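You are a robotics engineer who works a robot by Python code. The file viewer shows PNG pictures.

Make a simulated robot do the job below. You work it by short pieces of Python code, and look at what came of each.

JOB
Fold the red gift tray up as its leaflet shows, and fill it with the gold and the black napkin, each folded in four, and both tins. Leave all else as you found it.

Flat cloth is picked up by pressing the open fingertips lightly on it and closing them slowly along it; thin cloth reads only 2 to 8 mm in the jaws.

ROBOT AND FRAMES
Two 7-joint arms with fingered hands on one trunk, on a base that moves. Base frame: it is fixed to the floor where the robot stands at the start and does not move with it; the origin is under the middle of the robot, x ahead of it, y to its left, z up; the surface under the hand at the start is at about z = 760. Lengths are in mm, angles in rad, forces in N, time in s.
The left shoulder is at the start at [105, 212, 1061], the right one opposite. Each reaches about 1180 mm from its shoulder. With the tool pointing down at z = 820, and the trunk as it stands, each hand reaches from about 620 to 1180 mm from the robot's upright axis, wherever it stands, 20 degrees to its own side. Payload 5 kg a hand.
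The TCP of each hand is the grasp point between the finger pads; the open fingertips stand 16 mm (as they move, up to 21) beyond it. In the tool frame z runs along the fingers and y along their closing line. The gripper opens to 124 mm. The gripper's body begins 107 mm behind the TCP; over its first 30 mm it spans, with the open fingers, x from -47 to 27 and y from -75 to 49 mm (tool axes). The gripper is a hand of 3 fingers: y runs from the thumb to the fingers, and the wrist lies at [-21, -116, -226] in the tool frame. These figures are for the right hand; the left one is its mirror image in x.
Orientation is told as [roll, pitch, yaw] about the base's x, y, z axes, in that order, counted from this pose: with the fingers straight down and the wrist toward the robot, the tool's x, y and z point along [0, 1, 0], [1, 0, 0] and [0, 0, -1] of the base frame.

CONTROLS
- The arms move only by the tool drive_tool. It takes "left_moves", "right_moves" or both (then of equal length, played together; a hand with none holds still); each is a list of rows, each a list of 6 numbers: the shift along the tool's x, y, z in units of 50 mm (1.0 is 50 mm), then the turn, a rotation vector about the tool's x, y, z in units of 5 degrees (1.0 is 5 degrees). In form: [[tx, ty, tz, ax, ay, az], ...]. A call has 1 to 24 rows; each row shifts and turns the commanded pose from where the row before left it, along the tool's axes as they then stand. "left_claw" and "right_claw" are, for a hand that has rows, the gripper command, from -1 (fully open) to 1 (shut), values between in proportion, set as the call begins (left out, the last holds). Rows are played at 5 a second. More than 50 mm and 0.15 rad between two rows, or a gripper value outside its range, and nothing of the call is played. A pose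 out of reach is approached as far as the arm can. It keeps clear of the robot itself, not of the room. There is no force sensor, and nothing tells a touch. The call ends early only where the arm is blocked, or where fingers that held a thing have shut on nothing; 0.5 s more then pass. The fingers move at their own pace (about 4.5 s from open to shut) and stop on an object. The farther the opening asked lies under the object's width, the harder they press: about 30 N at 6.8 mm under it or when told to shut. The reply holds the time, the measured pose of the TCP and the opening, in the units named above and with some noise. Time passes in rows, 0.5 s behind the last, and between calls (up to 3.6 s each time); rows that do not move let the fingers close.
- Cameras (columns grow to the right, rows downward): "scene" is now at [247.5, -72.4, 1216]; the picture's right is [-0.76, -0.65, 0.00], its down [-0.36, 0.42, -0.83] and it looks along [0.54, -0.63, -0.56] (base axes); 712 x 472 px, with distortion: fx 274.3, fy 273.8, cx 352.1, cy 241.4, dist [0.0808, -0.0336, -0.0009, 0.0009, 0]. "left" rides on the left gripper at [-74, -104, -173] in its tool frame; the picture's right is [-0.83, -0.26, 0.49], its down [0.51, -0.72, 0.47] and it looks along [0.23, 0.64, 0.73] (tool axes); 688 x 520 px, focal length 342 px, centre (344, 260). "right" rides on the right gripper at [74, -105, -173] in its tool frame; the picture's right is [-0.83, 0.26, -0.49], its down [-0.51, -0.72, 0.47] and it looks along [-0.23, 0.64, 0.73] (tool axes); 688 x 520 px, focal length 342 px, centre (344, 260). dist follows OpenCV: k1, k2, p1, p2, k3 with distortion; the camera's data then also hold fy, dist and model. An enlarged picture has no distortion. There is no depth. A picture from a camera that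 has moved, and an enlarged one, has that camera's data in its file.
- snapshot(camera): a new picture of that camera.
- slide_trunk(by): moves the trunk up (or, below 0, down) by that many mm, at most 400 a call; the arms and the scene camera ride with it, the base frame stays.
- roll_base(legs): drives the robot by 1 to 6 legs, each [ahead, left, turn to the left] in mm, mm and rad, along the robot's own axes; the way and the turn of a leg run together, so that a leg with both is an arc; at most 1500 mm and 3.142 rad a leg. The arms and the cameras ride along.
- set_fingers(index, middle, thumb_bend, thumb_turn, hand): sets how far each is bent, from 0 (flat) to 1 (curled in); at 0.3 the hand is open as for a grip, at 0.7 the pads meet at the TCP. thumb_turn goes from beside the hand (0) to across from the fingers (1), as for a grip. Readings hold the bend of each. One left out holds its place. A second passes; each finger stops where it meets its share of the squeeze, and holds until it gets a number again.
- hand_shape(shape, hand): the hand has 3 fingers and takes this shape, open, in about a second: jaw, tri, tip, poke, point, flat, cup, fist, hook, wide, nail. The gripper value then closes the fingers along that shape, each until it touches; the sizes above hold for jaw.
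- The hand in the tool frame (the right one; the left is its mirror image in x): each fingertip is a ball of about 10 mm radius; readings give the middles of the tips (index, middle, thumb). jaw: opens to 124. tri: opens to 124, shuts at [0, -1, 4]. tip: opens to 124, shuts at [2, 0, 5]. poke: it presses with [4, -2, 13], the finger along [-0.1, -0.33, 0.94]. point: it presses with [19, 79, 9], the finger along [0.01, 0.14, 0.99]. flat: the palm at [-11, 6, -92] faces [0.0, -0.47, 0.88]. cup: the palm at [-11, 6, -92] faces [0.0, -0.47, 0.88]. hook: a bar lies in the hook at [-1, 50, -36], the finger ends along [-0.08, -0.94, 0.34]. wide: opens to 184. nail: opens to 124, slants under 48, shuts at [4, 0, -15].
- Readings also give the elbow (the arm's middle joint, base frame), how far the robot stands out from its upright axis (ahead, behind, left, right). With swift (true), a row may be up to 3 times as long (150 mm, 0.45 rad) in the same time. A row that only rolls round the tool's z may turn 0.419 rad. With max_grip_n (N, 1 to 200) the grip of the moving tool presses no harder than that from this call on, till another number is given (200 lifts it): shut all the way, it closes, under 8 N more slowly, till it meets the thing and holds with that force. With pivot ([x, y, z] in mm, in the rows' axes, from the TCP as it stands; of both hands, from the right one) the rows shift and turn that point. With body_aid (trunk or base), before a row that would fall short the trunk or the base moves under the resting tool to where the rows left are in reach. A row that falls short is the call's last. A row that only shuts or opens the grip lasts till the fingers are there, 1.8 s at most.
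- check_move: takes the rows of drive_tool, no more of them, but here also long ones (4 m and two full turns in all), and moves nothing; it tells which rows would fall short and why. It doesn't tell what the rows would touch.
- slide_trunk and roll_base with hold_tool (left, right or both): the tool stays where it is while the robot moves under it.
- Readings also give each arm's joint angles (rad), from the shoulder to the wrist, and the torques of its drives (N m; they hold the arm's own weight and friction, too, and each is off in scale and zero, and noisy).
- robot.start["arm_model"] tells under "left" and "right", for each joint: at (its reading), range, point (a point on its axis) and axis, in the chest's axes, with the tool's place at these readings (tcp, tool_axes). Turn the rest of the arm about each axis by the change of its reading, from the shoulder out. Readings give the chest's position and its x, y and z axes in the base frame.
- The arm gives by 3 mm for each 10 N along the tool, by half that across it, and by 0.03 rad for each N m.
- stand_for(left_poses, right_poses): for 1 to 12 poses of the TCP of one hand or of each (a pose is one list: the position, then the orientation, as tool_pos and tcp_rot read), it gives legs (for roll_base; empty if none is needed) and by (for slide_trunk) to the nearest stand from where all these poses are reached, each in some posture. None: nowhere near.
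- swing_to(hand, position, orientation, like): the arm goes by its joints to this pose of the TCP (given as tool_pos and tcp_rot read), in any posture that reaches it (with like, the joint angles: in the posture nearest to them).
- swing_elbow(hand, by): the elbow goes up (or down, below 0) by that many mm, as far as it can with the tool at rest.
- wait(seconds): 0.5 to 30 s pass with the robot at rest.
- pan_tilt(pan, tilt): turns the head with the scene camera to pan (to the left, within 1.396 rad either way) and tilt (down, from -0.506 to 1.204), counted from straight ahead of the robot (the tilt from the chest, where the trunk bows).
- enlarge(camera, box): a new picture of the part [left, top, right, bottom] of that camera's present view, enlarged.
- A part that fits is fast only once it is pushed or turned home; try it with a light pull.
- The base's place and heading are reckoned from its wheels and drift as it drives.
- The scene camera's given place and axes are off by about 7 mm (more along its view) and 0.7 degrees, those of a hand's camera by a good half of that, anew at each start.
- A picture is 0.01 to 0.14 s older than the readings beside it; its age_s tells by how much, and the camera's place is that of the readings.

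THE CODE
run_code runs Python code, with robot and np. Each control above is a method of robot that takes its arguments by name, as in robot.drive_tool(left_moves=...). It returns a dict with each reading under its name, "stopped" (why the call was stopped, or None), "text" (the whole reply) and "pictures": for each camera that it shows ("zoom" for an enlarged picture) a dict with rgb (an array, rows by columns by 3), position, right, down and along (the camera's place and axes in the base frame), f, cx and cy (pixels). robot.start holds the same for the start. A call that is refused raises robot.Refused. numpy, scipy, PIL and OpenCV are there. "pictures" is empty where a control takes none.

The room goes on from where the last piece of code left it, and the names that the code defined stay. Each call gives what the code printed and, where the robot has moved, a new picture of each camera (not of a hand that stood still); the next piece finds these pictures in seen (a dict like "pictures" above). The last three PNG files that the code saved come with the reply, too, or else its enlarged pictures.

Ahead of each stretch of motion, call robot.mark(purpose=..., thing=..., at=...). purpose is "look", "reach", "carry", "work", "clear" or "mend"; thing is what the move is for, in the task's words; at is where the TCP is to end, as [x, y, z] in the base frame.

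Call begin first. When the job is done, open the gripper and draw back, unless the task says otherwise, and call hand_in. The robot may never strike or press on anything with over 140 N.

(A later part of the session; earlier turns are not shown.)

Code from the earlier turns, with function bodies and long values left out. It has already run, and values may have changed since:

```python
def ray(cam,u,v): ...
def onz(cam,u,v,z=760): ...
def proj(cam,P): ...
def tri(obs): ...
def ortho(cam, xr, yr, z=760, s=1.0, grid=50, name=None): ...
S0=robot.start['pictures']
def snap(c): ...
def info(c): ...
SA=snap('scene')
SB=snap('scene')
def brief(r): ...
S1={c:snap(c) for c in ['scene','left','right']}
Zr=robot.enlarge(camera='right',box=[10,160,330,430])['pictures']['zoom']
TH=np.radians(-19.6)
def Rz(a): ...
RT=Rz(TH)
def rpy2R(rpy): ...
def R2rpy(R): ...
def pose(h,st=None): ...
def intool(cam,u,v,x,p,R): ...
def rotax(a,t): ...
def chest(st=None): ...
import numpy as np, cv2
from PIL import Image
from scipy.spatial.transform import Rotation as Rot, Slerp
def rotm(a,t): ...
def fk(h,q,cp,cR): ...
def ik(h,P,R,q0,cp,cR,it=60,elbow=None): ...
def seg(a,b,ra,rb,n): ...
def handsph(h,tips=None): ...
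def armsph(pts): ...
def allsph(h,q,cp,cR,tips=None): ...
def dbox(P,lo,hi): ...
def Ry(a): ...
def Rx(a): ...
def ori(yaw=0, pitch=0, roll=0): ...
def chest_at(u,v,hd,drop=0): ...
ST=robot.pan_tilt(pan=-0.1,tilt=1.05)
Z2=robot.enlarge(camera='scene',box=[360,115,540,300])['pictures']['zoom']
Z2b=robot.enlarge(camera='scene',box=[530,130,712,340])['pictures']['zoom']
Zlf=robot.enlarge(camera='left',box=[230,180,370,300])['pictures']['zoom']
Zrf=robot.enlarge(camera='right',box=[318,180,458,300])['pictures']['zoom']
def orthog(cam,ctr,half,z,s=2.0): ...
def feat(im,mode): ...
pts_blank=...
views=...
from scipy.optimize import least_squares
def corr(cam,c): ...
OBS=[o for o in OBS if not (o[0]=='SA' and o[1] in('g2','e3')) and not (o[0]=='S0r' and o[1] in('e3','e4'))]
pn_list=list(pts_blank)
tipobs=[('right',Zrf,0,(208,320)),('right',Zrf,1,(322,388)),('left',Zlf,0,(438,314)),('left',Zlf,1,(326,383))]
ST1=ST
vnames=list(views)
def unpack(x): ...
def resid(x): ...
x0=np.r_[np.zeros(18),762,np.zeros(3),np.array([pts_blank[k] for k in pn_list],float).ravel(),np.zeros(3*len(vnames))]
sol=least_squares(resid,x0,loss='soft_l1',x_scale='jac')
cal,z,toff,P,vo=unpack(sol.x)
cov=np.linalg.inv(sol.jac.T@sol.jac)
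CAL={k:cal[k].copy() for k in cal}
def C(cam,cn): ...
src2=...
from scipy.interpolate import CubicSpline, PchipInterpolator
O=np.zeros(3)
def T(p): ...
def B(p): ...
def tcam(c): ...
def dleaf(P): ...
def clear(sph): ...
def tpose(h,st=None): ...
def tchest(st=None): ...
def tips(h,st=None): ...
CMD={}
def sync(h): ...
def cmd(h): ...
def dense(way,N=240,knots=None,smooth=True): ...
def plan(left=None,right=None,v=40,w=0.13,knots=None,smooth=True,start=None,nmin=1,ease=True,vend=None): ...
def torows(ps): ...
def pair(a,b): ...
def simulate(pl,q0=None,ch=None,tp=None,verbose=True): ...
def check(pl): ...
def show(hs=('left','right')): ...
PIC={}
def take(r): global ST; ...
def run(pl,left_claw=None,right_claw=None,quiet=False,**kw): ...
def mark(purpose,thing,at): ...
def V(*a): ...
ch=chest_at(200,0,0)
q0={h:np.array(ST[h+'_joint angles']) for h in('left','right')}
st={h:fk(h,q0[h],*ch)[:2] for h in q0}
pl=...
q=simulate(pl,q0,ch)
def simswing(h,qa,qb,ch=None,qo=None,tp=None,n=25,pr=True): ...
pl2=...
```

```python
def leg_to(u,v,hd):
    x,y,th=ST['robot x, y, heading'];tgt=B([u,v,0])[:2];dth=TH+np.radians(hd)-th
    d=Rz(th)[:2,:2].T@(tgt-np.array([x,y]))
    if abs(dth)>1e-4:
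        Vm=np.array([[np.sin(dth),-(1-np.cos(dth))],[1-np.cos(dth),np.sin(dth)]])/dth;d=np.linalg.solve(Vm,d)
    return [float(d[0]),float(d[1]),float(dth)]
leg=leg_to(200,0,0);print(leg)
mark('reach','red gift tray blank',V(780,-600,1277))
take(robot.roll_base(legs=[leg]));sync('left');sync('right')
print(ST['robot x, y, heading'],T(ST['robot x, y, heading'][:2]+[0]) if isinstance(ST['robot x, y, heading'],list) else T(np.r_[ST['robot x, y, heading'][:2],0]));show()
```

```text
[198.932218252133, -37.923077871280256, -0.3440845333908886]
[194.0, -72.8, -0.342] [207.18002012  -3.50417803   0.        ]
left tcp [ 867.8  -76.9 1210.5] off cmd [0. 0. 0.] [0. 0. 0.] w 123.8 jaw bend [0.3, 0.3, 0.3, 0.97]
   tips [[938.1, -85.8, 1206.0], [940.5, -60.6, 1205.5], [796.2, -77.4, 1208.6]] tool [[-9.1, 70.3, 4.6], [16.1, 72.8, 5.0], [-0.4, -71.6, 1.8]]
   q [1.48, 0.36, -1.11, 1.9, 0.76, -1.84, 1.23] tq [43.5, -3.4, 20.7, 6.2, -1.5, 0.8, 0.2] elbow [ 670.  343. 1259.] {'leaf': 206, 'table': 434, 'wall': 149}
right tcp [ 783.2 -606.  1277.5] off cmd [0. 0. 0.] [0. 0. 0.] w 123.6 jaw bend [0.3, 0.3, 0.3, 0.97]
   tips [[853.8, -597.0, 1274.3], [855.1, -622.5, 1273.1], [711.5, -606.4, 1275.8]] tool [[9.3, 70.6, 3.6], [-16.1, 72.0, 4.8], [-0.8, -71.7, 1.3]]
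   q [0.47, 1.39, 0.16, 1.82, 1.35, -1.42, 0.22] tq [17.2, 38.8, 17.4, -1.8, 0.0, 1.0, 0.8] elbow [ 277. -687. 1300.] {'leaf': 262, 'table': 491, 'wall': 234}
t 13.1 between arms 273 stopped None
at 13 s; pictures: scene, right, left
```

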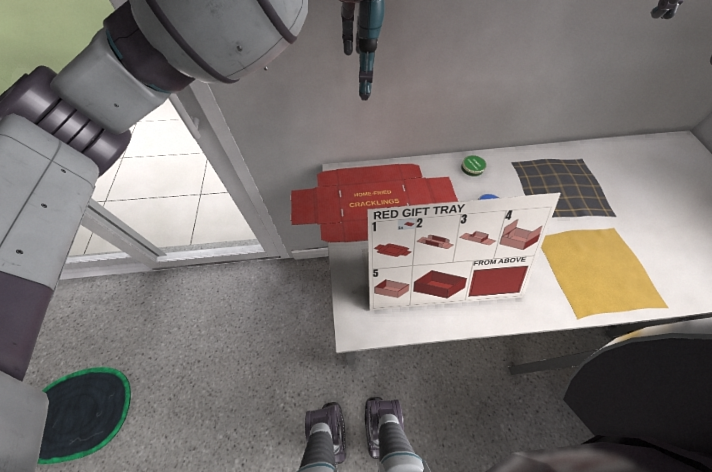

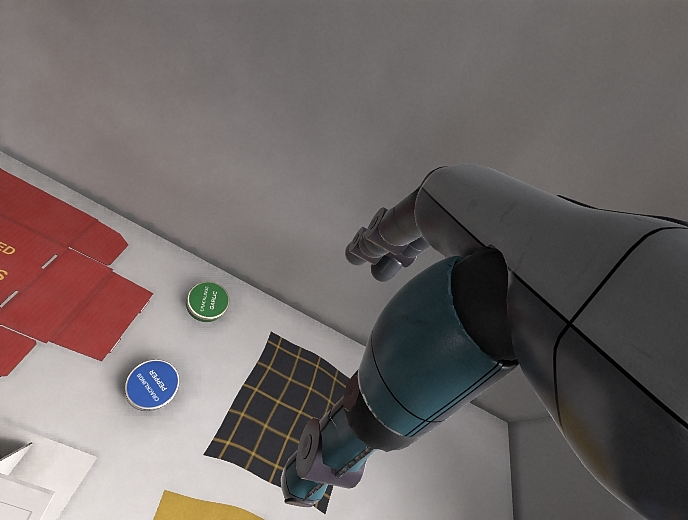

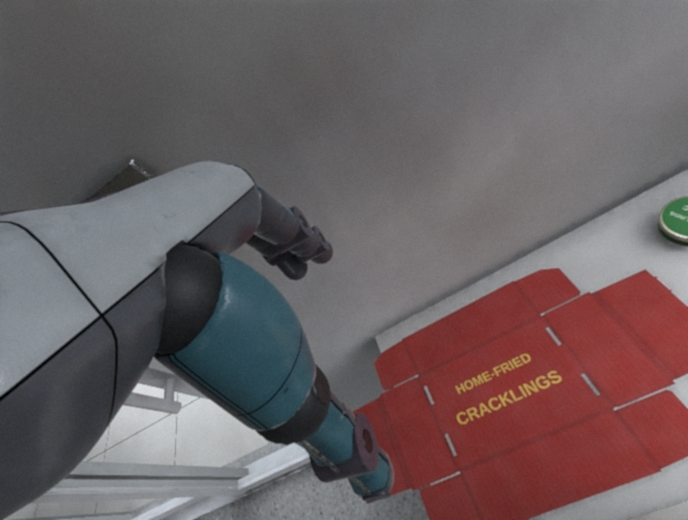

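```python
def zoom(c,box): return robot.enlarge(camera=c,box=[int(b) for b in box])['pictures']['zoom']
Z3s=zoom('scene',[280,140,500,287]);Z3l=zoom('left',[350,245,688,520]);Z3r=zoom('right',[0,160,400,520]);Z3s2=zoom('scene',[440,120,712,330])
REF=C(Zr,'right');ZB=762.0
PB={k:P[i].copy() for i,k in enumerate(pn_list)}
def og(cam,ctr,half,z,s=2.0): return ortho(cam,(ctr[0]-half,ctr[0]+half),(ctr[1]-half,ctr[1]+half),z=z,s=s,grid=0).astype(np.float32)
def match(cam,guess=(0,0),keys=None,z=ZB):
    out={}
    for k in keys or PB:
        ctr=PB[k];tp=feat(og(REF,ctr,24,ZB),0);g=ctr+np.array(guess);im=og(cam,g,44,z)
        if (im.sum(2)==0).mean()>0.25: continue
        m=cv2.matchTemplate(feat(im,0),tp,cv2.TM_CCOEFF_NORMED);_,s_,_,loc=cv2.minMaxLoc(m)
        d=np.array([-(loc[1]-40)/2,-(loc[0]-40)/2])
        if s_>0.9 and np.abs(d).max()<19: out[k]=g+d
    return out
for n,c in dict(s=C(Z3s,'scene'),l=C(Z3l,'left'),r=C(Z3r,'right')).items():
    m=match(c);print(n,{k:(m[k]-PB[k]).round(1).tolist() for k in m})
ortho(C(Z3r,'right'),(600,1120),(-1000,-250),z=760,s=1.3,name='o1.png')
ortho(C(Z3s2,'scene'),(400,1120),(-1100,-300),z=760,s=1.1,name='o2.png');
```

```text
s {'s1': [2.5, 0.5], 's2': [2.0, 1.0], 's3': [2.0, 1.0], 'f1': [3.0, 0.5], 'f2': [2.5, 1.0], 'e1': [2.0, 1.0], 'e2': [3.0, 0.5], 'C': [3.0, 0.5], 'S': [3.0, 0.5], 'g1': [2.5, 0.5], 'e3': [2.5, 0.5], 'H': [3.0, 0.5]}
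l {'s1': [2.5, 3.5], 's2': [2.5, 3.5], 's3': [2.5, 2.5], 's4': [2.0, 2.5], 'e2': [3.0, 3.0], 'C': [2.5, 3.0], 'S': [2.0, 2.5], 'g1': [1.5, 2.5], 'e3': [2.0, 2.5], 'H': [2.5, 3.0]}
r {'s3': [1.5, 2.0], 'g1': [1.5, 2.0], 'g2': [1.5, 2.0], 'e3': [1.5, 2.0]}
at 13 s; pictures: o1.png, o2.png
```

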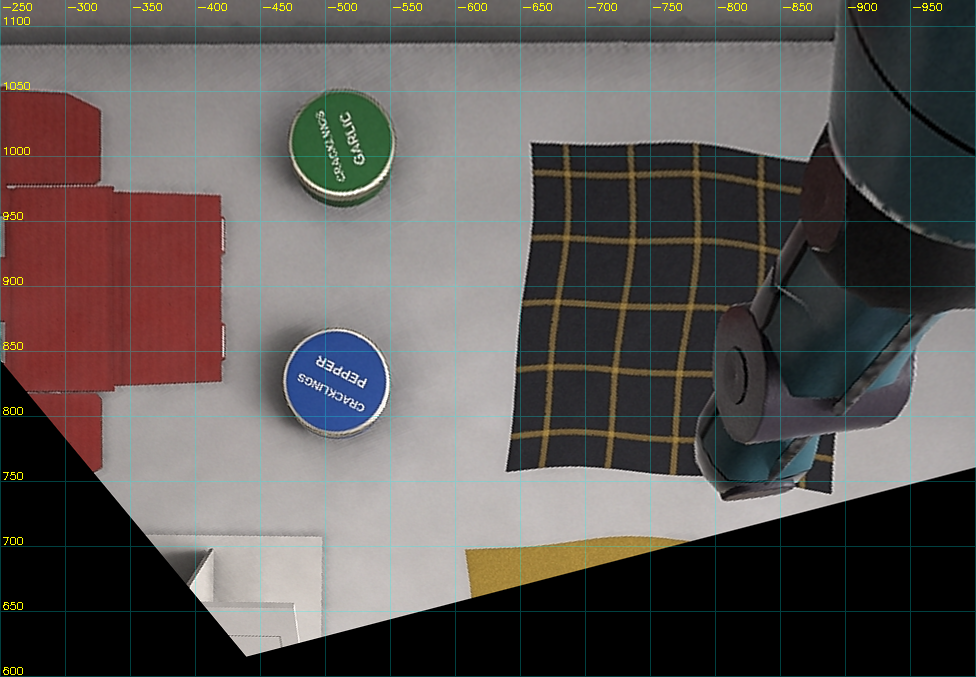

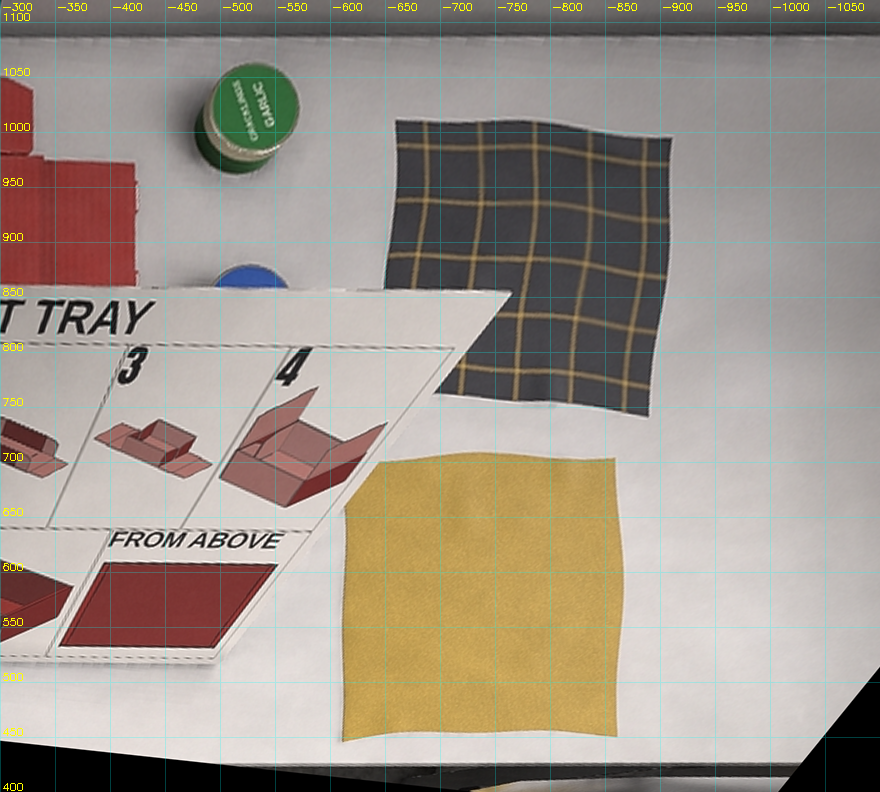

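```python
O=O+RT@V(2.3,2.0,0)
mark('reach','far long wall of the red gift tray',V(970,90,760))
take(robot.hand_shape(shape='hook',hand='left'));show(('left',))
Zk=zoom('scene',[290,0,440,110])
```

```text
left tcp [ 865.5  -79.3 1210.6] off cmd [ 0.  -0.4  0.1] [-0.1 -0.  -0. ] w 40.0 hook bend [0.58, 0.49, 0.34, 0.17]
   tips [[907.3, -90.7, 1229.6], [915.5, -64.2, 1222.0], [926.1, -139.9, 1263.2]] tool [[-11.6, 41.8, -18.9], [14.9, 50.0, -11.4], [-61.0, 60.5, -52.2]]
   q [1.48, 0.35, -1.1, 1.9, 0.76, -1.84, 1.23] tq [44.2, -3.9, 20.7, 6.3, -1.7, 0.8, 0.2] elbow [ 668.  341. 1259.] {'leaf': 296, 'table': 451, 'wall': 164}
t 14.7 between arms 273 stopped None
at 15 s; pictures: scene, left, 045_zoom.png
```

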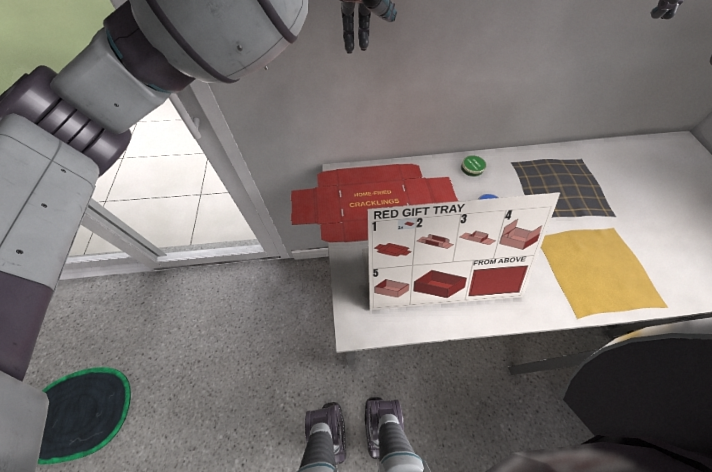

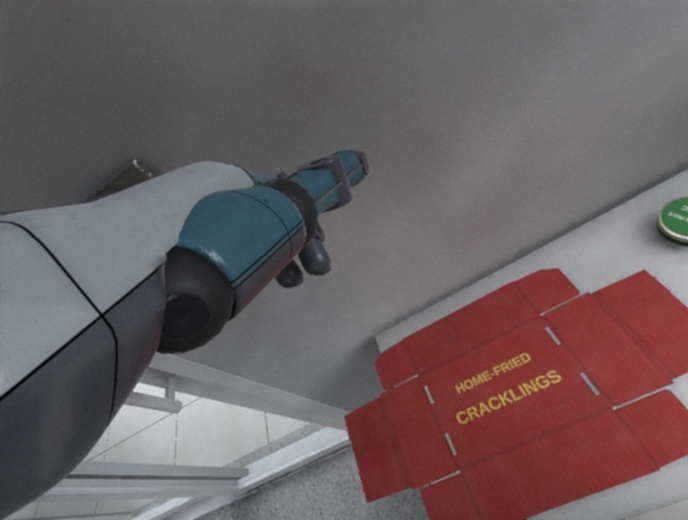

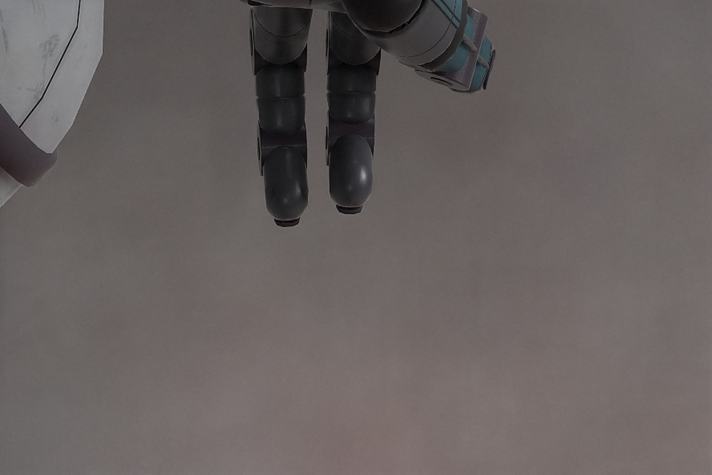

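```python
def tipat(h,i,P,R,tt=None): 
    t=np.array((tt if tt is not None else ST[h+'_fingertips'])[i],float);return (np.array(P,float)-R@t,R)
RH=ori(0,0,-15)
wl=[(V(915,30,1030),ori(0,0,-8)),tipat('left',0,(1022,68,810),RH)]
pl=plan(left=wl);q=simulate(pl);check(pl)
RR=ori(90,1.2)
qq,e1,e2,pts=ik('right',V(892,-175,850),RR,[1.7,0.75,-2.15,1.35,2.44,-0.77,-1.44],*tchest(),it=80)
print(qq.round(2),pts[3].round());simswing('right',ST['right_joint angles'],qq,qo=q['left'])
```

```text
sim left 14 rows {'leaf': 176, 'table': 55, 'wall': 48, 'err': 0, 'dq': 1} q [ 0.98  0.57 -1.16  1.43  0.58 -0.83  1.03] elbow [ 532.  435. 1083.]
between arms 273
check: every row is in reach
left fingertips at the last pose, as now bent (base frame): [[989.0, -279.0, 810.0], [1004.0, -259.0, 795.0], [994.0, -322.0, 855.0]]
[ 1.66  0.69 -2.1   1.37  2.46 -0.71 -1.46] [ 604. -499. 1316.]
{'leaf': 76, 'table': 76, 'wall': 125, 'other': 117} [[781.0, -607.0, 1277.0], [818.0, -518.0, 1162.0], [845.0, -405.0, 1074.0], [860.0, -291.0, 1005.0], [863.0, -200.0, 947.0], [868.0, -156.0, 892.0], [892.0, -175.0, 850.0]]
at 15 s; pictures: scene
```

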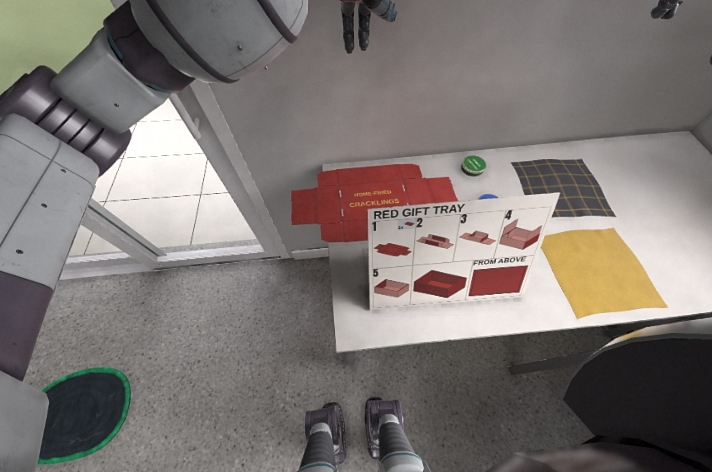

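```python
def swing(h,P,R,like):
    r=take(robot.swing_to(hand=h,position=B(P).round(2).tolist(),orientation=R2rpy(RT@R).tolist(),like=[float(x) for x in like]))
    if r['stopped']: print('STOPPED',r['stopped']);sync(h)
    else: CMD[h]=(B(P),RT@R)
    show((h,));return r
mark('reach','far long wall of the red gift tray',wl[-1][0])
run(pl)
RR=ori(90,1.2)
qq,e1,e2,pts=ik('right',V(892,-175,880),RR,[1.75,0.72,-2.2,1.4,2.5,-0.75,-1.46],*tchest(),it=80)
print(qq.round(2),pts[3].round());res=simswing('right',ST['right_joint angles'],qq)
assert res['leaf']>50 and res['other']>50
mark('reach','floor of the red gift tray blank',V(892,-175,880))
swing('right',V(892,-175,880),RR,qq);
```

```text
left tcp [980.5  73.6 788.3] off cmd [ 0.3 -0.8 -0.4] [-0.2  0.2 -0.2] w 39.8 hook bend [0.59, 0.52, 0.76, 0.14]
   tips [[1022.3, 67.8, 810.3], [1026.4, 91.5, 796.6], [1039.8, 27.0, 853.4]] tool [[-11.2, 41.8, -19.9], [15.3, 45.8, -12.9], [-61.8, 59.3, -50.9]]
   q [0.98, 0.56, -1.16, 1.42, 0.58, -0.82, 1.02] tq [40.9, 3.3, 19.5, 13.3, -1.0, 1.3, 0.2] elbow [ 532.  434. 1083.] {'leaf': 196, 'table': 54, 'wall': 49}
t 18.0 between arms 273 stopped None
[ 1.75  0.69 -2.17  1.41  2.51 -0.7  -1.46] [ 605. -502. 1346.]
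{'leaf': 95, 'table': 106, 'wall': 125, 'other': 97} [[781.0, -608.0, 1278.0], [818.0, -513.0, 1167.0], [845.0, -394.0, 1084.0], [858.0, -277.0, 1022.0], [860.0, -187.0, 969.0], [866.0, -147.0, 918.0], [892.0, -175.0, 880.0]]
right tcp [ 892.6 -174.7  880.9] off cmd [0.6 0.3 0.9] [ 0.2 -0.  -0.1] w 123.6 jaw bend [0.3, 0.3, 0.3, 0.97]
   tips [[883.4, -104.0, 879.0], [908.8, -102.6, 877.8], [893.3, -246.4, 877.9]] tool [[9.3, 70.6, 3.6], [-16.1, 72.0, 4.8], [-0.8, -71.7, 1.3]]
   q [1.68, 0.72, -2.05, 1.41, 2.39, -0.74, -1.39] tq [38.8, 2.6, 17.2, -5.0, 1.1, -0.4, 0.8] elbow [ 596. -511. 1325.] {'leaf': 116, 'table': 106, 'wall': 125}
t 23.1 between arms 138 stopped None
at 23 s; pictures: scene, right, left
```

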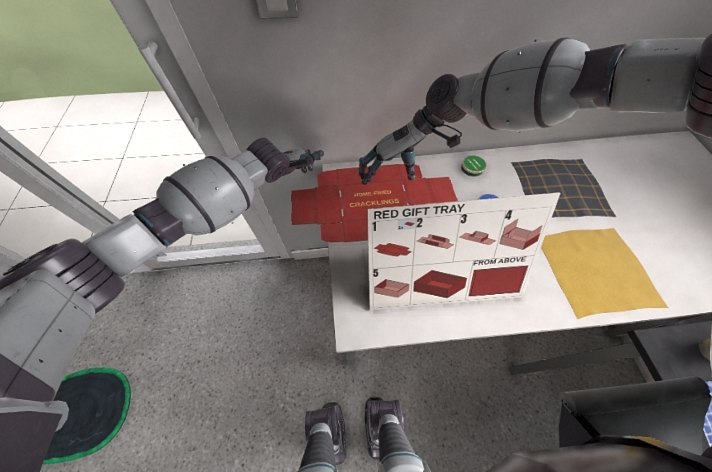

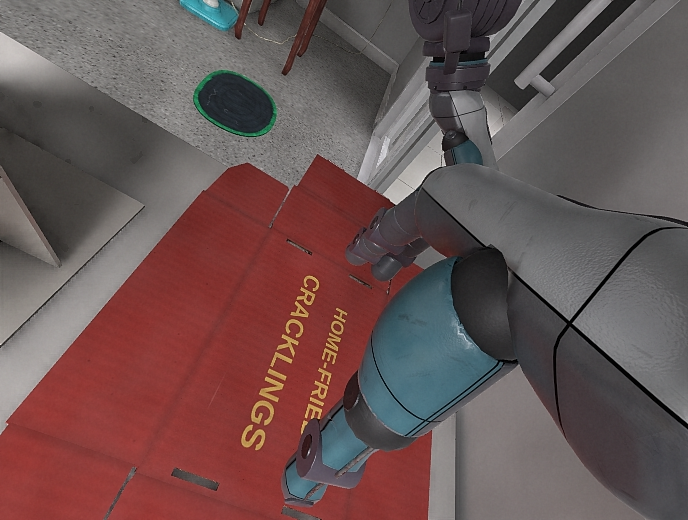

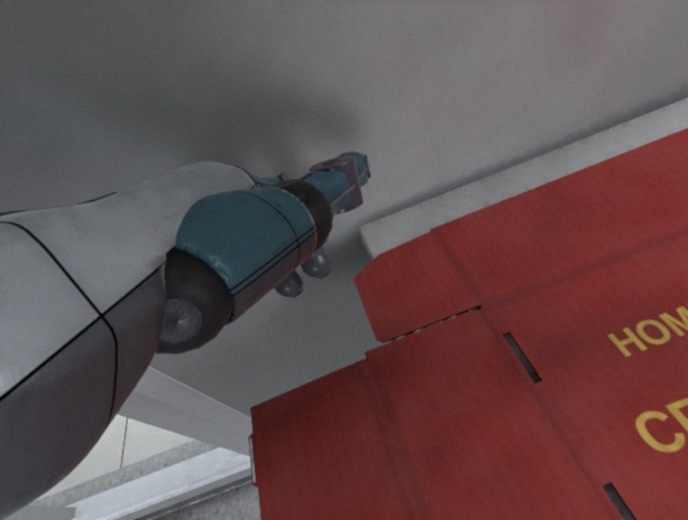

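```python
cl=C(seen['left'],'left');cr=C(seen['right'],'right');cs=C(zoom('scene',[280,140,500,287]),'scene')
M={}
for n,c in dict(l=cl,r=cr,s=cs).items():
    m=match(c);M[n]=(c,m);print(n,{k:(m[k]-PB[k]).round(1).tolist() for k in m})
for k in PB:
    ob=[(c,*proj(c,np.r_[m[k],ZB])[0]) for c,m in M.values() if k in m]
    if len(ob)>=2: p_,e=tri(ob);print(k,len(ob),p_.round(1),np.round(e,1))
```

```text
l {'s1': [1.0, 2.5], 'f1': [2.0, 4.0], 'e2': [3.0, 2.0]}
r {'s2': [4.5, 1.0], 'f1': [-7.0, 7.0], 'f2': [3.0, 1.0], 'e1': [3.0, -1.0], 'C': [6.5, 1.5], 'S': [8.5, -1.5], 'H': [8.0, 2.0]}
s {'s1': [0.5, -1.5], 's2': [0.5, -1.5], 's3': [-1.0, -1.0], 'f1': [0.5, -2.0], 'f2': [0.5, -1.5], 'e1': [0.0, -1.5], 'e2': [0.5, -2.0], 'C': [0.5, -2.0], 'S': [1.0, -1.5], 'g1': [-0.5, -1.0], 'H': [0.5, -2.0]}
s1 2 [939.3 -29.8 757.3] [1.5 1.5]
s2 2 [858.6 -30.4 761.7] [2. 2.]
f1 3 [959.4 134.9 770.3] [4.7 4.3 1.4]
f2 2 [825.8 135.9 762.1] [1.4 1.4]
e1 2 [757.6  43.8 760.6] [1.2 1.2]
e2 2 [1053.2   45.6  742.6] [1.6 1.6]
C 2 [886.9 -68.1 761.8] [3. 3.]
S 2 [ 890.9 -217.5  755.2] [2.5 2.5]
H 2 [928.6 -87.5 762.2] [3.6 3.6]
at 23 s; pictures: 052_zoom.png
```

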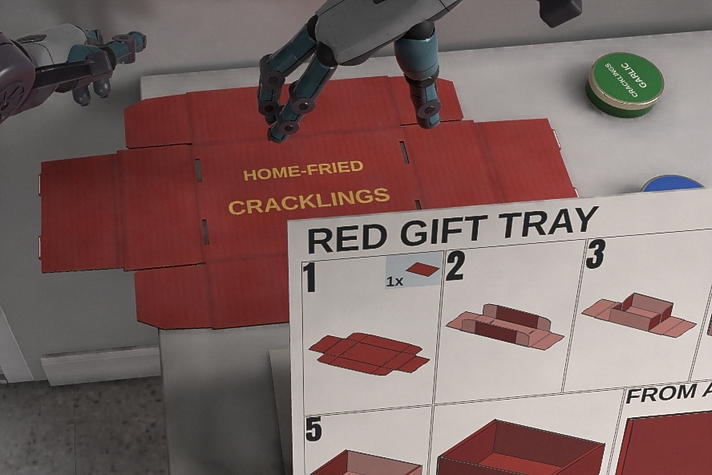

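```python
mark('reach','floor of the red gift tray blank',V(897,-174,776))
pl=plan(left=[tipat('left',0,(1024,71,740),RH)],right=[(V(897,-174,781),RR)],v=25,vend=0.2);simulate(pl);run(pl)
def nudge(h,d,v=5,R=None,**kw):
    p,Rc=cmd(h);pl=plan(**{h:[(p+np.array(d,float),Rc if R is None else R)]},v=v,ease=False);return run(pl,**kw)
nudge('right',(0,0,-5));
```

```text
sim left 6 rows {'leaf': 190, 'table': 13, 'wall': 48, 'err': 0, 'dq': 0} q [ 0.93  0.51 -1.17  1.28  0.54 -0.71  1.01] elbow [ 527.  410. 1059.]
sim right 6 rows {'leaf': 59, 'table': 7, 'wall': 120, 'err': 0, 'dq': 0} q [ 1.51  0.64 -2.01  1.24  2.42 -0.72 -1.53] elbow [ 606. -480. 1257.]
between arms 138
left tcp [982.6  75.2 718.5] off cmd [ 0.4 -1.4  0.6] [-0.1  0.1 -0.2] w 39.8 hook bend [0.59, 0.52, 0.76, 0.14]
   tips [[1024.4, 69.5, 740.5], [1028.4, 93.2, 726.9], [1041.8, 28.6, 783.6]] tool [[-11.2, 41.8, -19.9], [15.3, 45.8, -12.9], [-61.8, 59.3, -50.9]]
   q [0.94, 0.51, -1.18, 1.28, 0.55, -0.7, 1.0] tq [41.3, 2.6, 18.1, 13.0, -0.7, 1.3, 0.1] elbow [ 528.  410. 1061.] {'leaf': 190, 'table': 12, 'wall': 48}
right tcp [ 896.8 -173.7  781.1] off cmd [-0.2  0.3  0.1] [0.2 0.1 0. ] w 124.0 jaw bend [0.3, 0.3, 0.3, 0.97]
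   tips [[887.5, -103.1, 779.2], [912.9, -101.6, 778.0], [897.6, -245.4, 778.1]] tool [[9.3, 70.6, 3.6], [-16.1, 72.0, 4.8], [-0.8, -71.7, 1.3]]
   q [1.51, 0.64, -2.01, 1.24, 2.43, -0.72, -1.53] tq [40.3, 6.1, 14.9, -4.3, 1.2, -0.5, 0.9] elbow [ 605. -480. 1257.] {'leaf': 59, 'table': 6, 'wall': 120}
t 25.5 between arms 147 stopped None
right tcp [ 896.8 -173.5  779.5] off cmd [-0.2  0.5  3.5] [ 0.3 -0.  -0.1] w 123.6 jaw bend [0.3, 0.3, 0.3, 0.97]
   tips [[887.7, -102.8, 777.7], [913.1, -101.4, 776.6], [898.0, -246.0, 775.0]] tool [[9.3, 70.6, 3.6], [-16.1, 72.0, 4.8], [-1.3, -72.6, 2.6]]
   q [1.5, 0.64, -2.0, 1.23, 2.43, -0.72, -1.54] tq [35.3, 5.7, 12.2, -5.2, 0.5, -0.1, 0.7] elbow [ 605. -479. 1254.] {'leaf': 57, 'table': 4, 'wall': 121}
t 26.1 between arms 148 stopped None
at 26 s; pictures: scene, right, left
```

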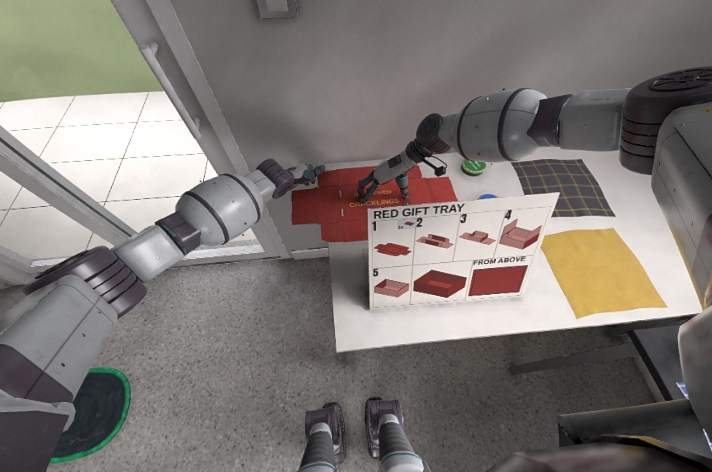

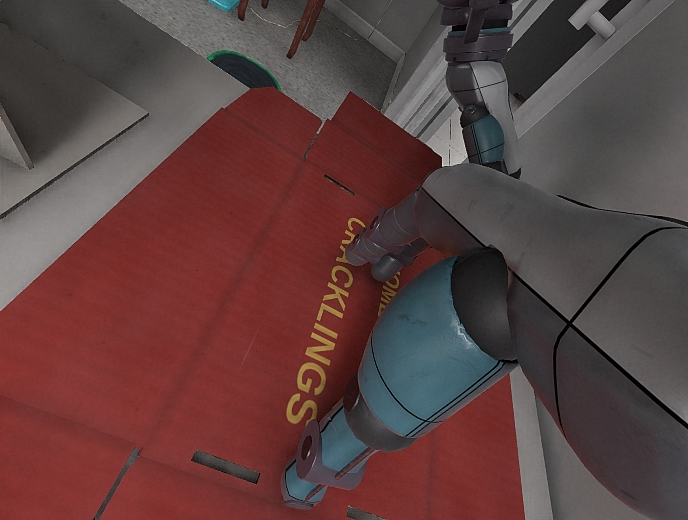

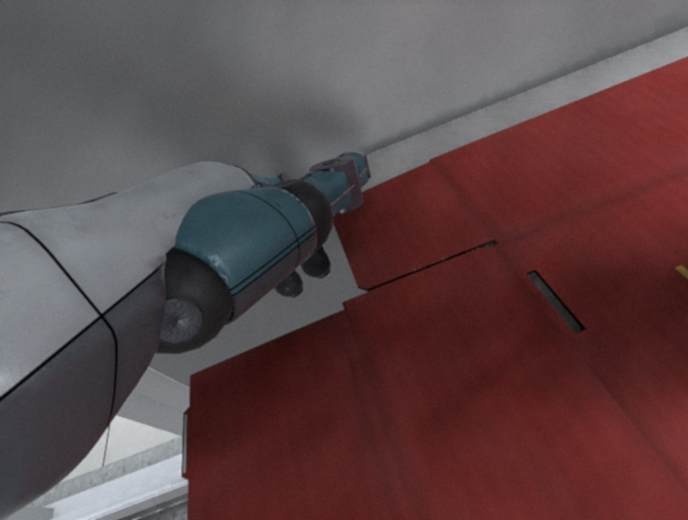

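```python
p,R=cmd('right');tgt=p+V(-12,112,0)
mark('work','slide the red gift tray blank over the table edge',tgt)
pl=plan(right=[(tgt,R)],v=18);simulate(pl);run(pl)
Zq=zoom('scene',[250,140,470,287])
```

```text
sim right 8 rows {'leaf': 56, 'table': 1, 'wall': 121, 'err': 0, 'dq': 0} q [ 1.53  0.5  -2.06  1.28  2.39 -0.59 -1.37] elbow [ 638. -422. 1257.]
between arms 40
right tcp [886.2 -63.3 779.5] off cmd [ 1.2 -1.3  3.5] [ 0.3 -0.2 -0.2] w 122.4 jaw bend [0.3, 0.3, 0.27, 0.97]
   tips [[877.2, 7.4, 777.7], [902.6, 8.6, 776.2], [887.3, -135.8, 775.0]] tool [[9.3, 70.6, 3.6], [-16.1, 71.8, 5.2], [-1.3, -72.6, 2.6]]
   q [1.54, 0.51, -2.07, 1.29, 2.4, -0.59, -1.38] tq [34.7, 0.6, 13.2, -4.2, 0.9, -0.2, 0.9] elbow [ 638. -425. 1260.] {'leaf': 67, 'table': 4, 'wall': 132}
t 28.1 between arms 42 stopped None
at 28 s; pictures: scene, right, 057_zoom.png
```

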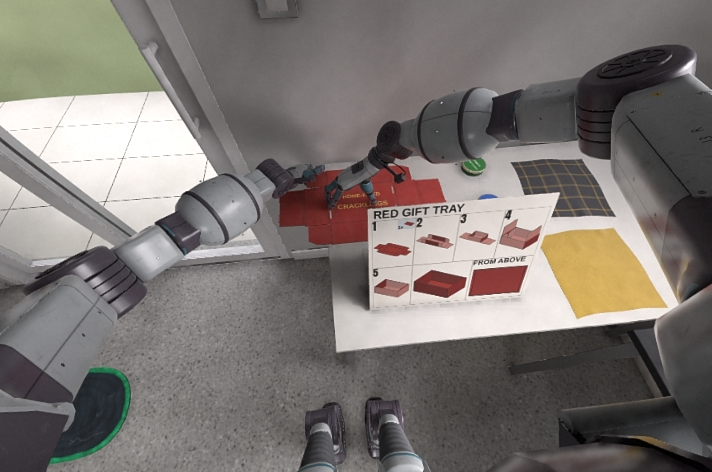

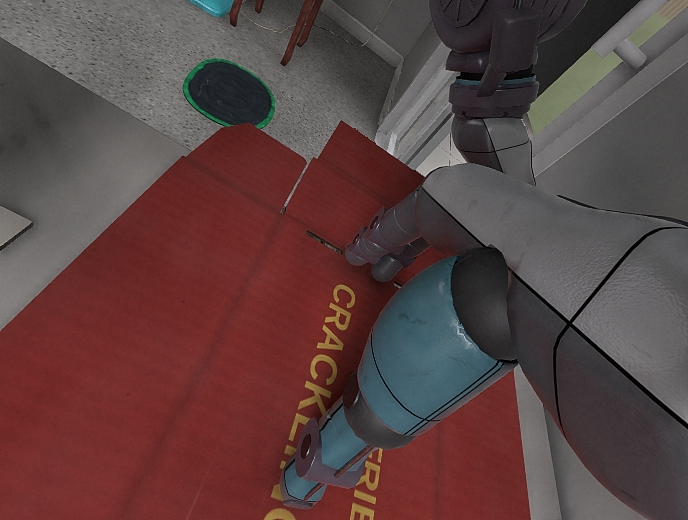

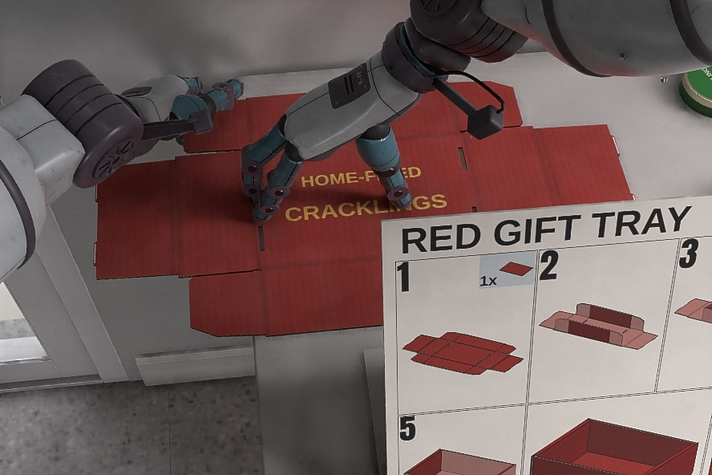

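```python
PIC['left']=snap('left');Image.fromarray(PIC['left']['rgb']).save('l.png')
cs=C(Zq,'scene');m=match(cs,(-5,48));print({k:(m[k]-PB[k]).round(1).tolist() for k in m})
cr=C(seen['right'],'right');m=match(cr,(0,48));print({k:(m[k]-PB[k]).round(1).tolist() for k in m})
ortho(cs,(700,1100),(-400,250),z=762,s=1.6,name='o1.png');
```

```text
{'s3': [-4.5, 38.5], 'f2': [-3.0, 38.0], 'e1': [-3.5, 38.0], 'g1': [-4.5, 38.5], 'e3': [-4.0, 38.0]}
{'f2': [-3.0, 45.0], 'e1': [-3.0, 41.5], 'C': [1.5, 43.0]}
at 28 s; pictures: l.png, o1.png
```

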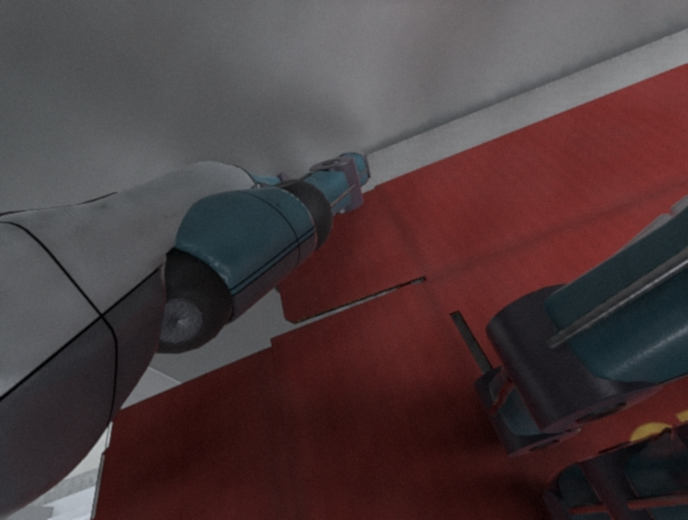

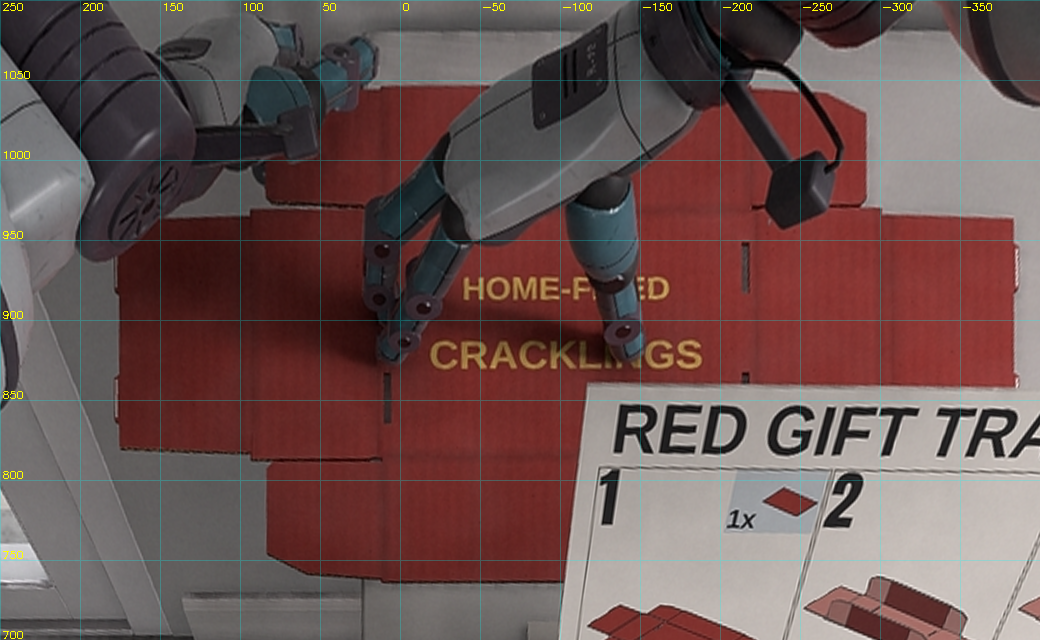

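```python
show()
z1=zoom('left',[240,130,460,340]);z2=zoom('scene',[270,150,350,203]);z3=zoom('right',[380,60,600,230])
```

```text
left tcp [982.6  75.8 718.5] off cmd [ 0.4 -0.9  0.6] [-0.2  0.2  0. ] w 39.8 hook bend [0.59, 0.52, 0.76, 0.14]
   tips [[1024.4, 70.2, 740.5], [1028.4, 93.9, 726.8], [1042.1, 29.5, 783.6]] tool [[-11.2, 41.8, -19.9], [15.3, 45.8, -12.9], [-61.8, 59.3, -50.9]]
   q [0.94, 0.51, -1.18, 1.27, 0.55, -0.7, 1.0] tq [41.7, 1.7, 18.1, 14.5, -0.6, 1.5, 0.0] elbow [ 529.  409. 1061.] {'leaf': 192, 'table': 13, 'wall': 47}
right tcp [886.2 -63.3 779.5] off cmd [ 1.2 -1.3  3.5] [ 0.3 -0.2 -0.2] w 122.4 jaw bend [0.3, 0.3, 0.27, 0.97]
   tips [[877.2, 7.4, 777.7], [902.6, 8.6, 776.2], [887.3, -135.8, 775.0]] tool [[9.3, 70.6, 3.6], [-16.1, 71.8, 5.2], [-1.3, -72.6, 2.6]]
   q [1.54, 0.51, -2.07, 1.29, 2.4, -0.59, -1.38] tq [34.7, 0.6, 13.2, -4.2, 0.9, -0.2, 0.9] elbow [ 638. -425. 1260.] {'leaf': 67, 'table': 4, 'wall': 132}
t 28.1 between arms 42 stopped None
at 28 s; pictures: 060_zoom.png, 061_zoom.png, 062_zoom.png
```

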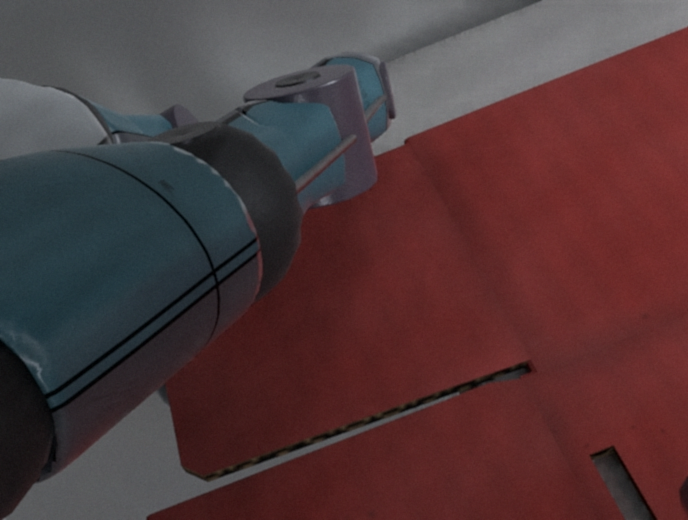

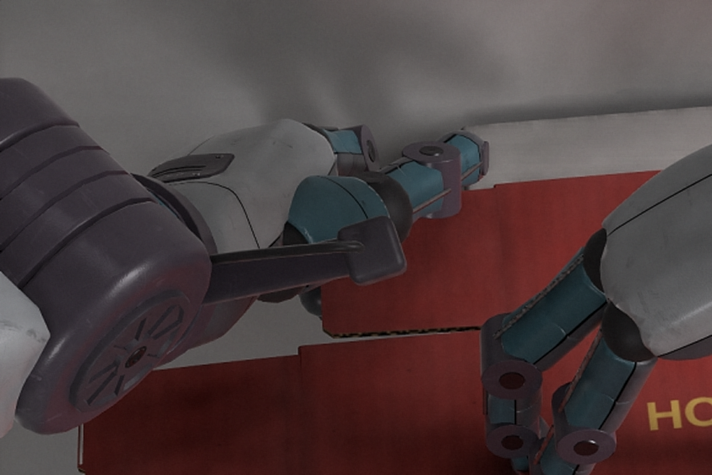

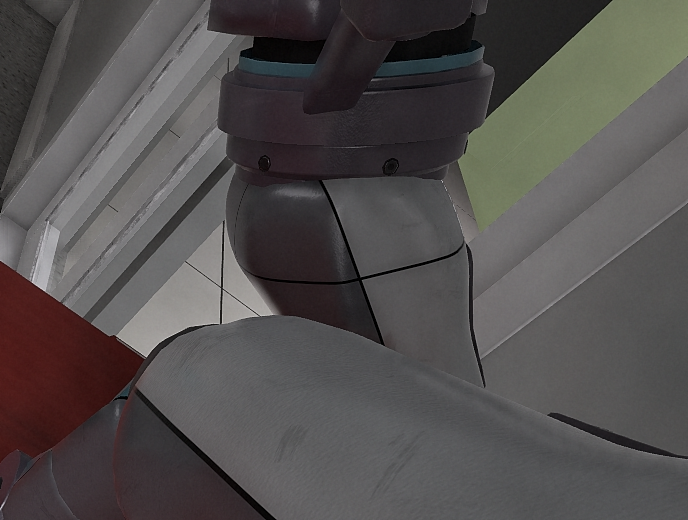

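```python
mark('mend','slide the red gift tray blank over the table edge',V(885,-62,776.5))
p,R=cmd('right');pL,RL=cmd('left')
pl=plan(right=[(p+V(0,-6,12),R),(V(893,-125,790),R),(V(894,-134,776.5),R)],left=[(pL+V(5,0,-3),RL)],v=22);simulate(pl);run(pl)
mark('work','slide the red gift tray blank over the table edge',V(885,-62,776.5))
pl=plan(right=[(V(886,-128,776.5),R),(V(885,-62,776.5),R)],v=12);run(pl)
Zq=zoom('scene',[250,140,470,287]);PIC['left']=snap('left')
cs=C(Zq,'scene');m=match(cs,(-12,105));print({k:(m[k]-PB[k]).round(1).tolist() for k in m});show(('left',))
```

```text
sim left 6 rows {'leaf': 191, 'table': 10, 'wall': 43, 'err': 0, 'dq': 0} q [ 0.94  0.5  -1.18  1.25  0.55 -0.69  1.  ] elbow [ 530.  405. 1060.]
sim right 6 rows {'leaf': 60, 'table': 1, 'wall': 123, 'err': 0, 'dq': 0} q [ 1.52  0.59 -2.03  1.25  2.42 -0.67 -1.48] elbow [ 618. -459. 1256.]
between arms 41
left tcp [988.1  75.3 714.6] off cmd [ 0.9 -1.3 -0.3] [-0.1  0.1 -0.2] w 39.8 hook bend [0.59, 0.52, 0.76, 0.14]
   tips [[1029.4, 68.8, 737.2], [1034.0, 93.3, 723.0], [1047.4, 28.8, 779.7]] tool [[-12.1, 41.2, -20.2], [15.3, 45.8, -12.9], [-61.8, 59.3, -50.9]]
   q [0.94, 0.5, -1.18, 1.25, 0.56, -0.69, 0.99] tq [42.4, 2.9, 18.0, 13.2, -0.9, 1.3, 0.2] elbow [ 532.  404. 1060.] {'leaf': 195, 'table': 10, 'wall': 41}
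right tcp [ 894.3 -132.5  779.7] off cmd [0.3 1.5 3.2] [ 0.3 -0.1 -0.2] w 117.2 jaw bend [0.3, 0.3, 0.34, 0.97]
   tips [[885.3, -61.8, 777.9], [909.8, -60.2, 777.3], [893.9, -204.5, 776.3]] tool [[9.3, 70.6, 3.6], [-15.2, 72.3, 4.3], [0.2, -72.1, 1.5]]
   q [1.51, 0.6, -2.02, 1.25, 2.41, -0.68, -1.47] tq [36.2, 5.4, 11.9, -4.5, 0.3, -0.4, 0.7] elbow [ 616. -461. 1255.] {'leaf': 60, 'table': 5, 'wall': 124}
t 30.5 between arms 107 stopped None
right tcp [885.8 -62.7 780. ] off cmd [ 0.8 -0.7  3.5] [ 0.2 -0.1  0. ] w 113.6 jaw bend [0.3, 0.3, 0.38, 0.97]
   tips [[876.5, 8.0, 778.1], [902.7, 8.5, 776.5], [884.8, -132.4, 776.7]] tool [[9.3, 70.6, 3.6], [-16.9, 71.1, 5.2], [1.0, -69.8, 1.6]]
   q [1.53, 0.51, -2.05, 1.28, 2.37, -0.6, -1.36] tq [35.8, 2.5, 14.3, -3.7, 0.8, -0.0, 0.8] elbow [ 637. -425. 1257.] {'leaf': 65, 'table': 5, 'wall': 132}
t 32.5 between arms 38 stopped None
{}
left tcp [988.1  75.3 714.7] off cmd [ 0.9 -1.4 -0.2] [-0.1  0.1 -0.2] w 39.8 hook bend [0.59, 0.52, 0.76, 0.14]
   tips [[1029.3, 68.8, 737.3], [1033.9, 93.3, 723.1], [1047.3, 28.7, 779.8]] tool [[-12.1, 41.2, -20.2], [15.3, 45.8, -12.9], [-61.8, 59.3, -50.9]]
   q [0.94, 0.5, -1.18, 1.24, 0.56, -0.69, 0.99] tq [42.5, 3.0, 17.9, 13.2, -0.8, 1.3, 0.2] elbow [ 532.  403. 1061.] {'leaf': 194, 'table': 8, 'wall': 42}
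t 32.5 between arms 38 stopped None
at 33 s; pictures: scene, right, left, 065_zoom.png
```

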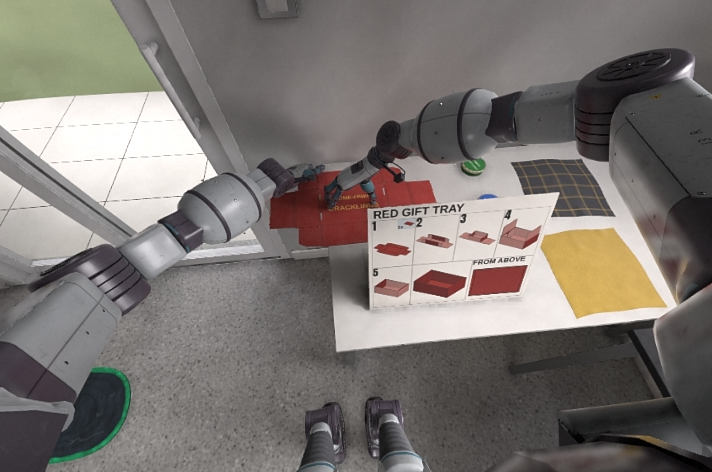

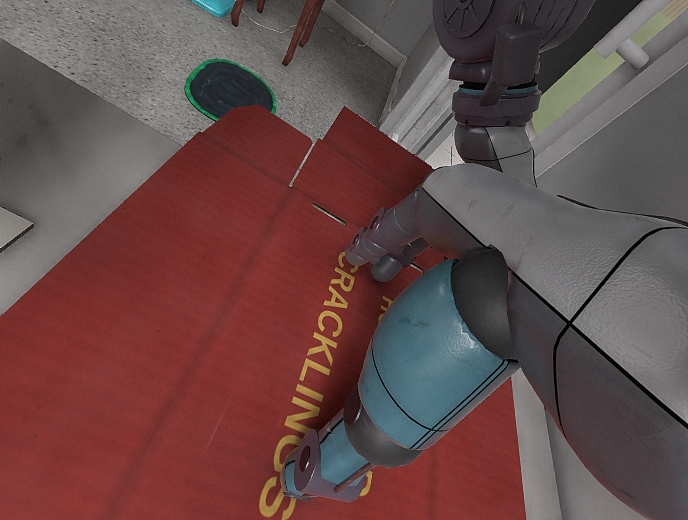

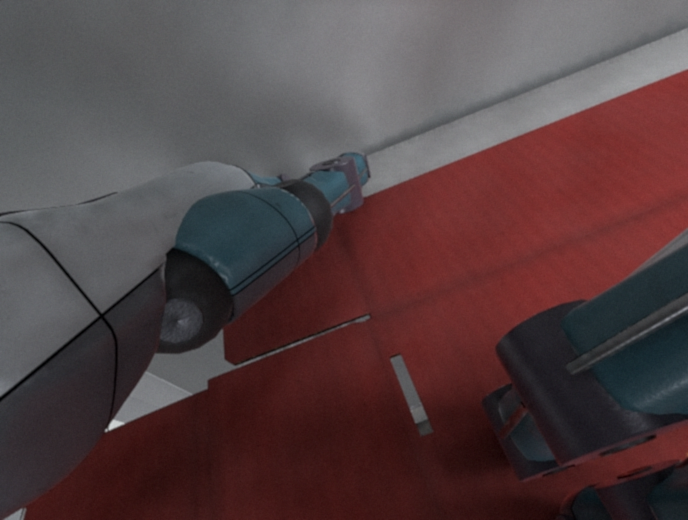

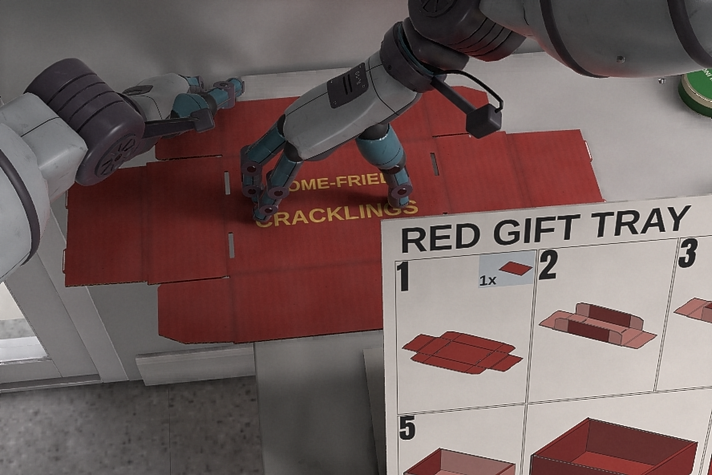

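```python
def rigid(m):
    A=np.array([PB[k] for k in m]);Bq=np.array([m[k] for k in m]);a,b=A.mean(0),Bq.mean(0)
    H=(A-a).T@(Bq-b);ang=np.arctan2(H[0,1]-H[1,0],H[0,0]+H[1,1]);R2=Rz(ang)[:2,:2]
    c=R2@(np.array([895.5,-142])-a)+b
    return c.round(1),round(np.degrees(ang),2),np.abs((A-a)@R2.T+b-Bq).max().round(1)
for n,c in dict(s=C(Zq,'scene'),r=C(seen['right'],'right'),l=C(PIC['left'],'left')).items():
    m=match(c,(-9,72));print(n,{k:(m[k]-PB[k]).round(1).tolist() for k in m},rigid(m) if len(m)>1 else '')
ortho(C(PIC['left'],'left'),(860,1100),(-100,200),z=762,s=3,grid=20,name='o1.png');
```

```text
s {'s2': [-8.5, 69.5], 's3': [-8.5, 69.5], 'f1': [-24.0, 69.5], 'f2': [-8.0, 69.0], 'e1': [-8.5, 69.0], 'g1': [-8.5, 70.0], 'e3': [-7.5, 69.0]} (array([885.4, -72.7]), np.float64(0.6), np.float64(11.0))
r {'s2': [-7.0, 74.5], 'f1': [-23.5, 81.0], 'f2': [-8.5, 74.5], 'e1': [-9.0, 72.0]} (array([894.3, -63.9]), np.float64(2.9), np.float64(8.1))
l {'s1': [-9.5, 74.5]}
at 33 s; pictures: o1.png
```

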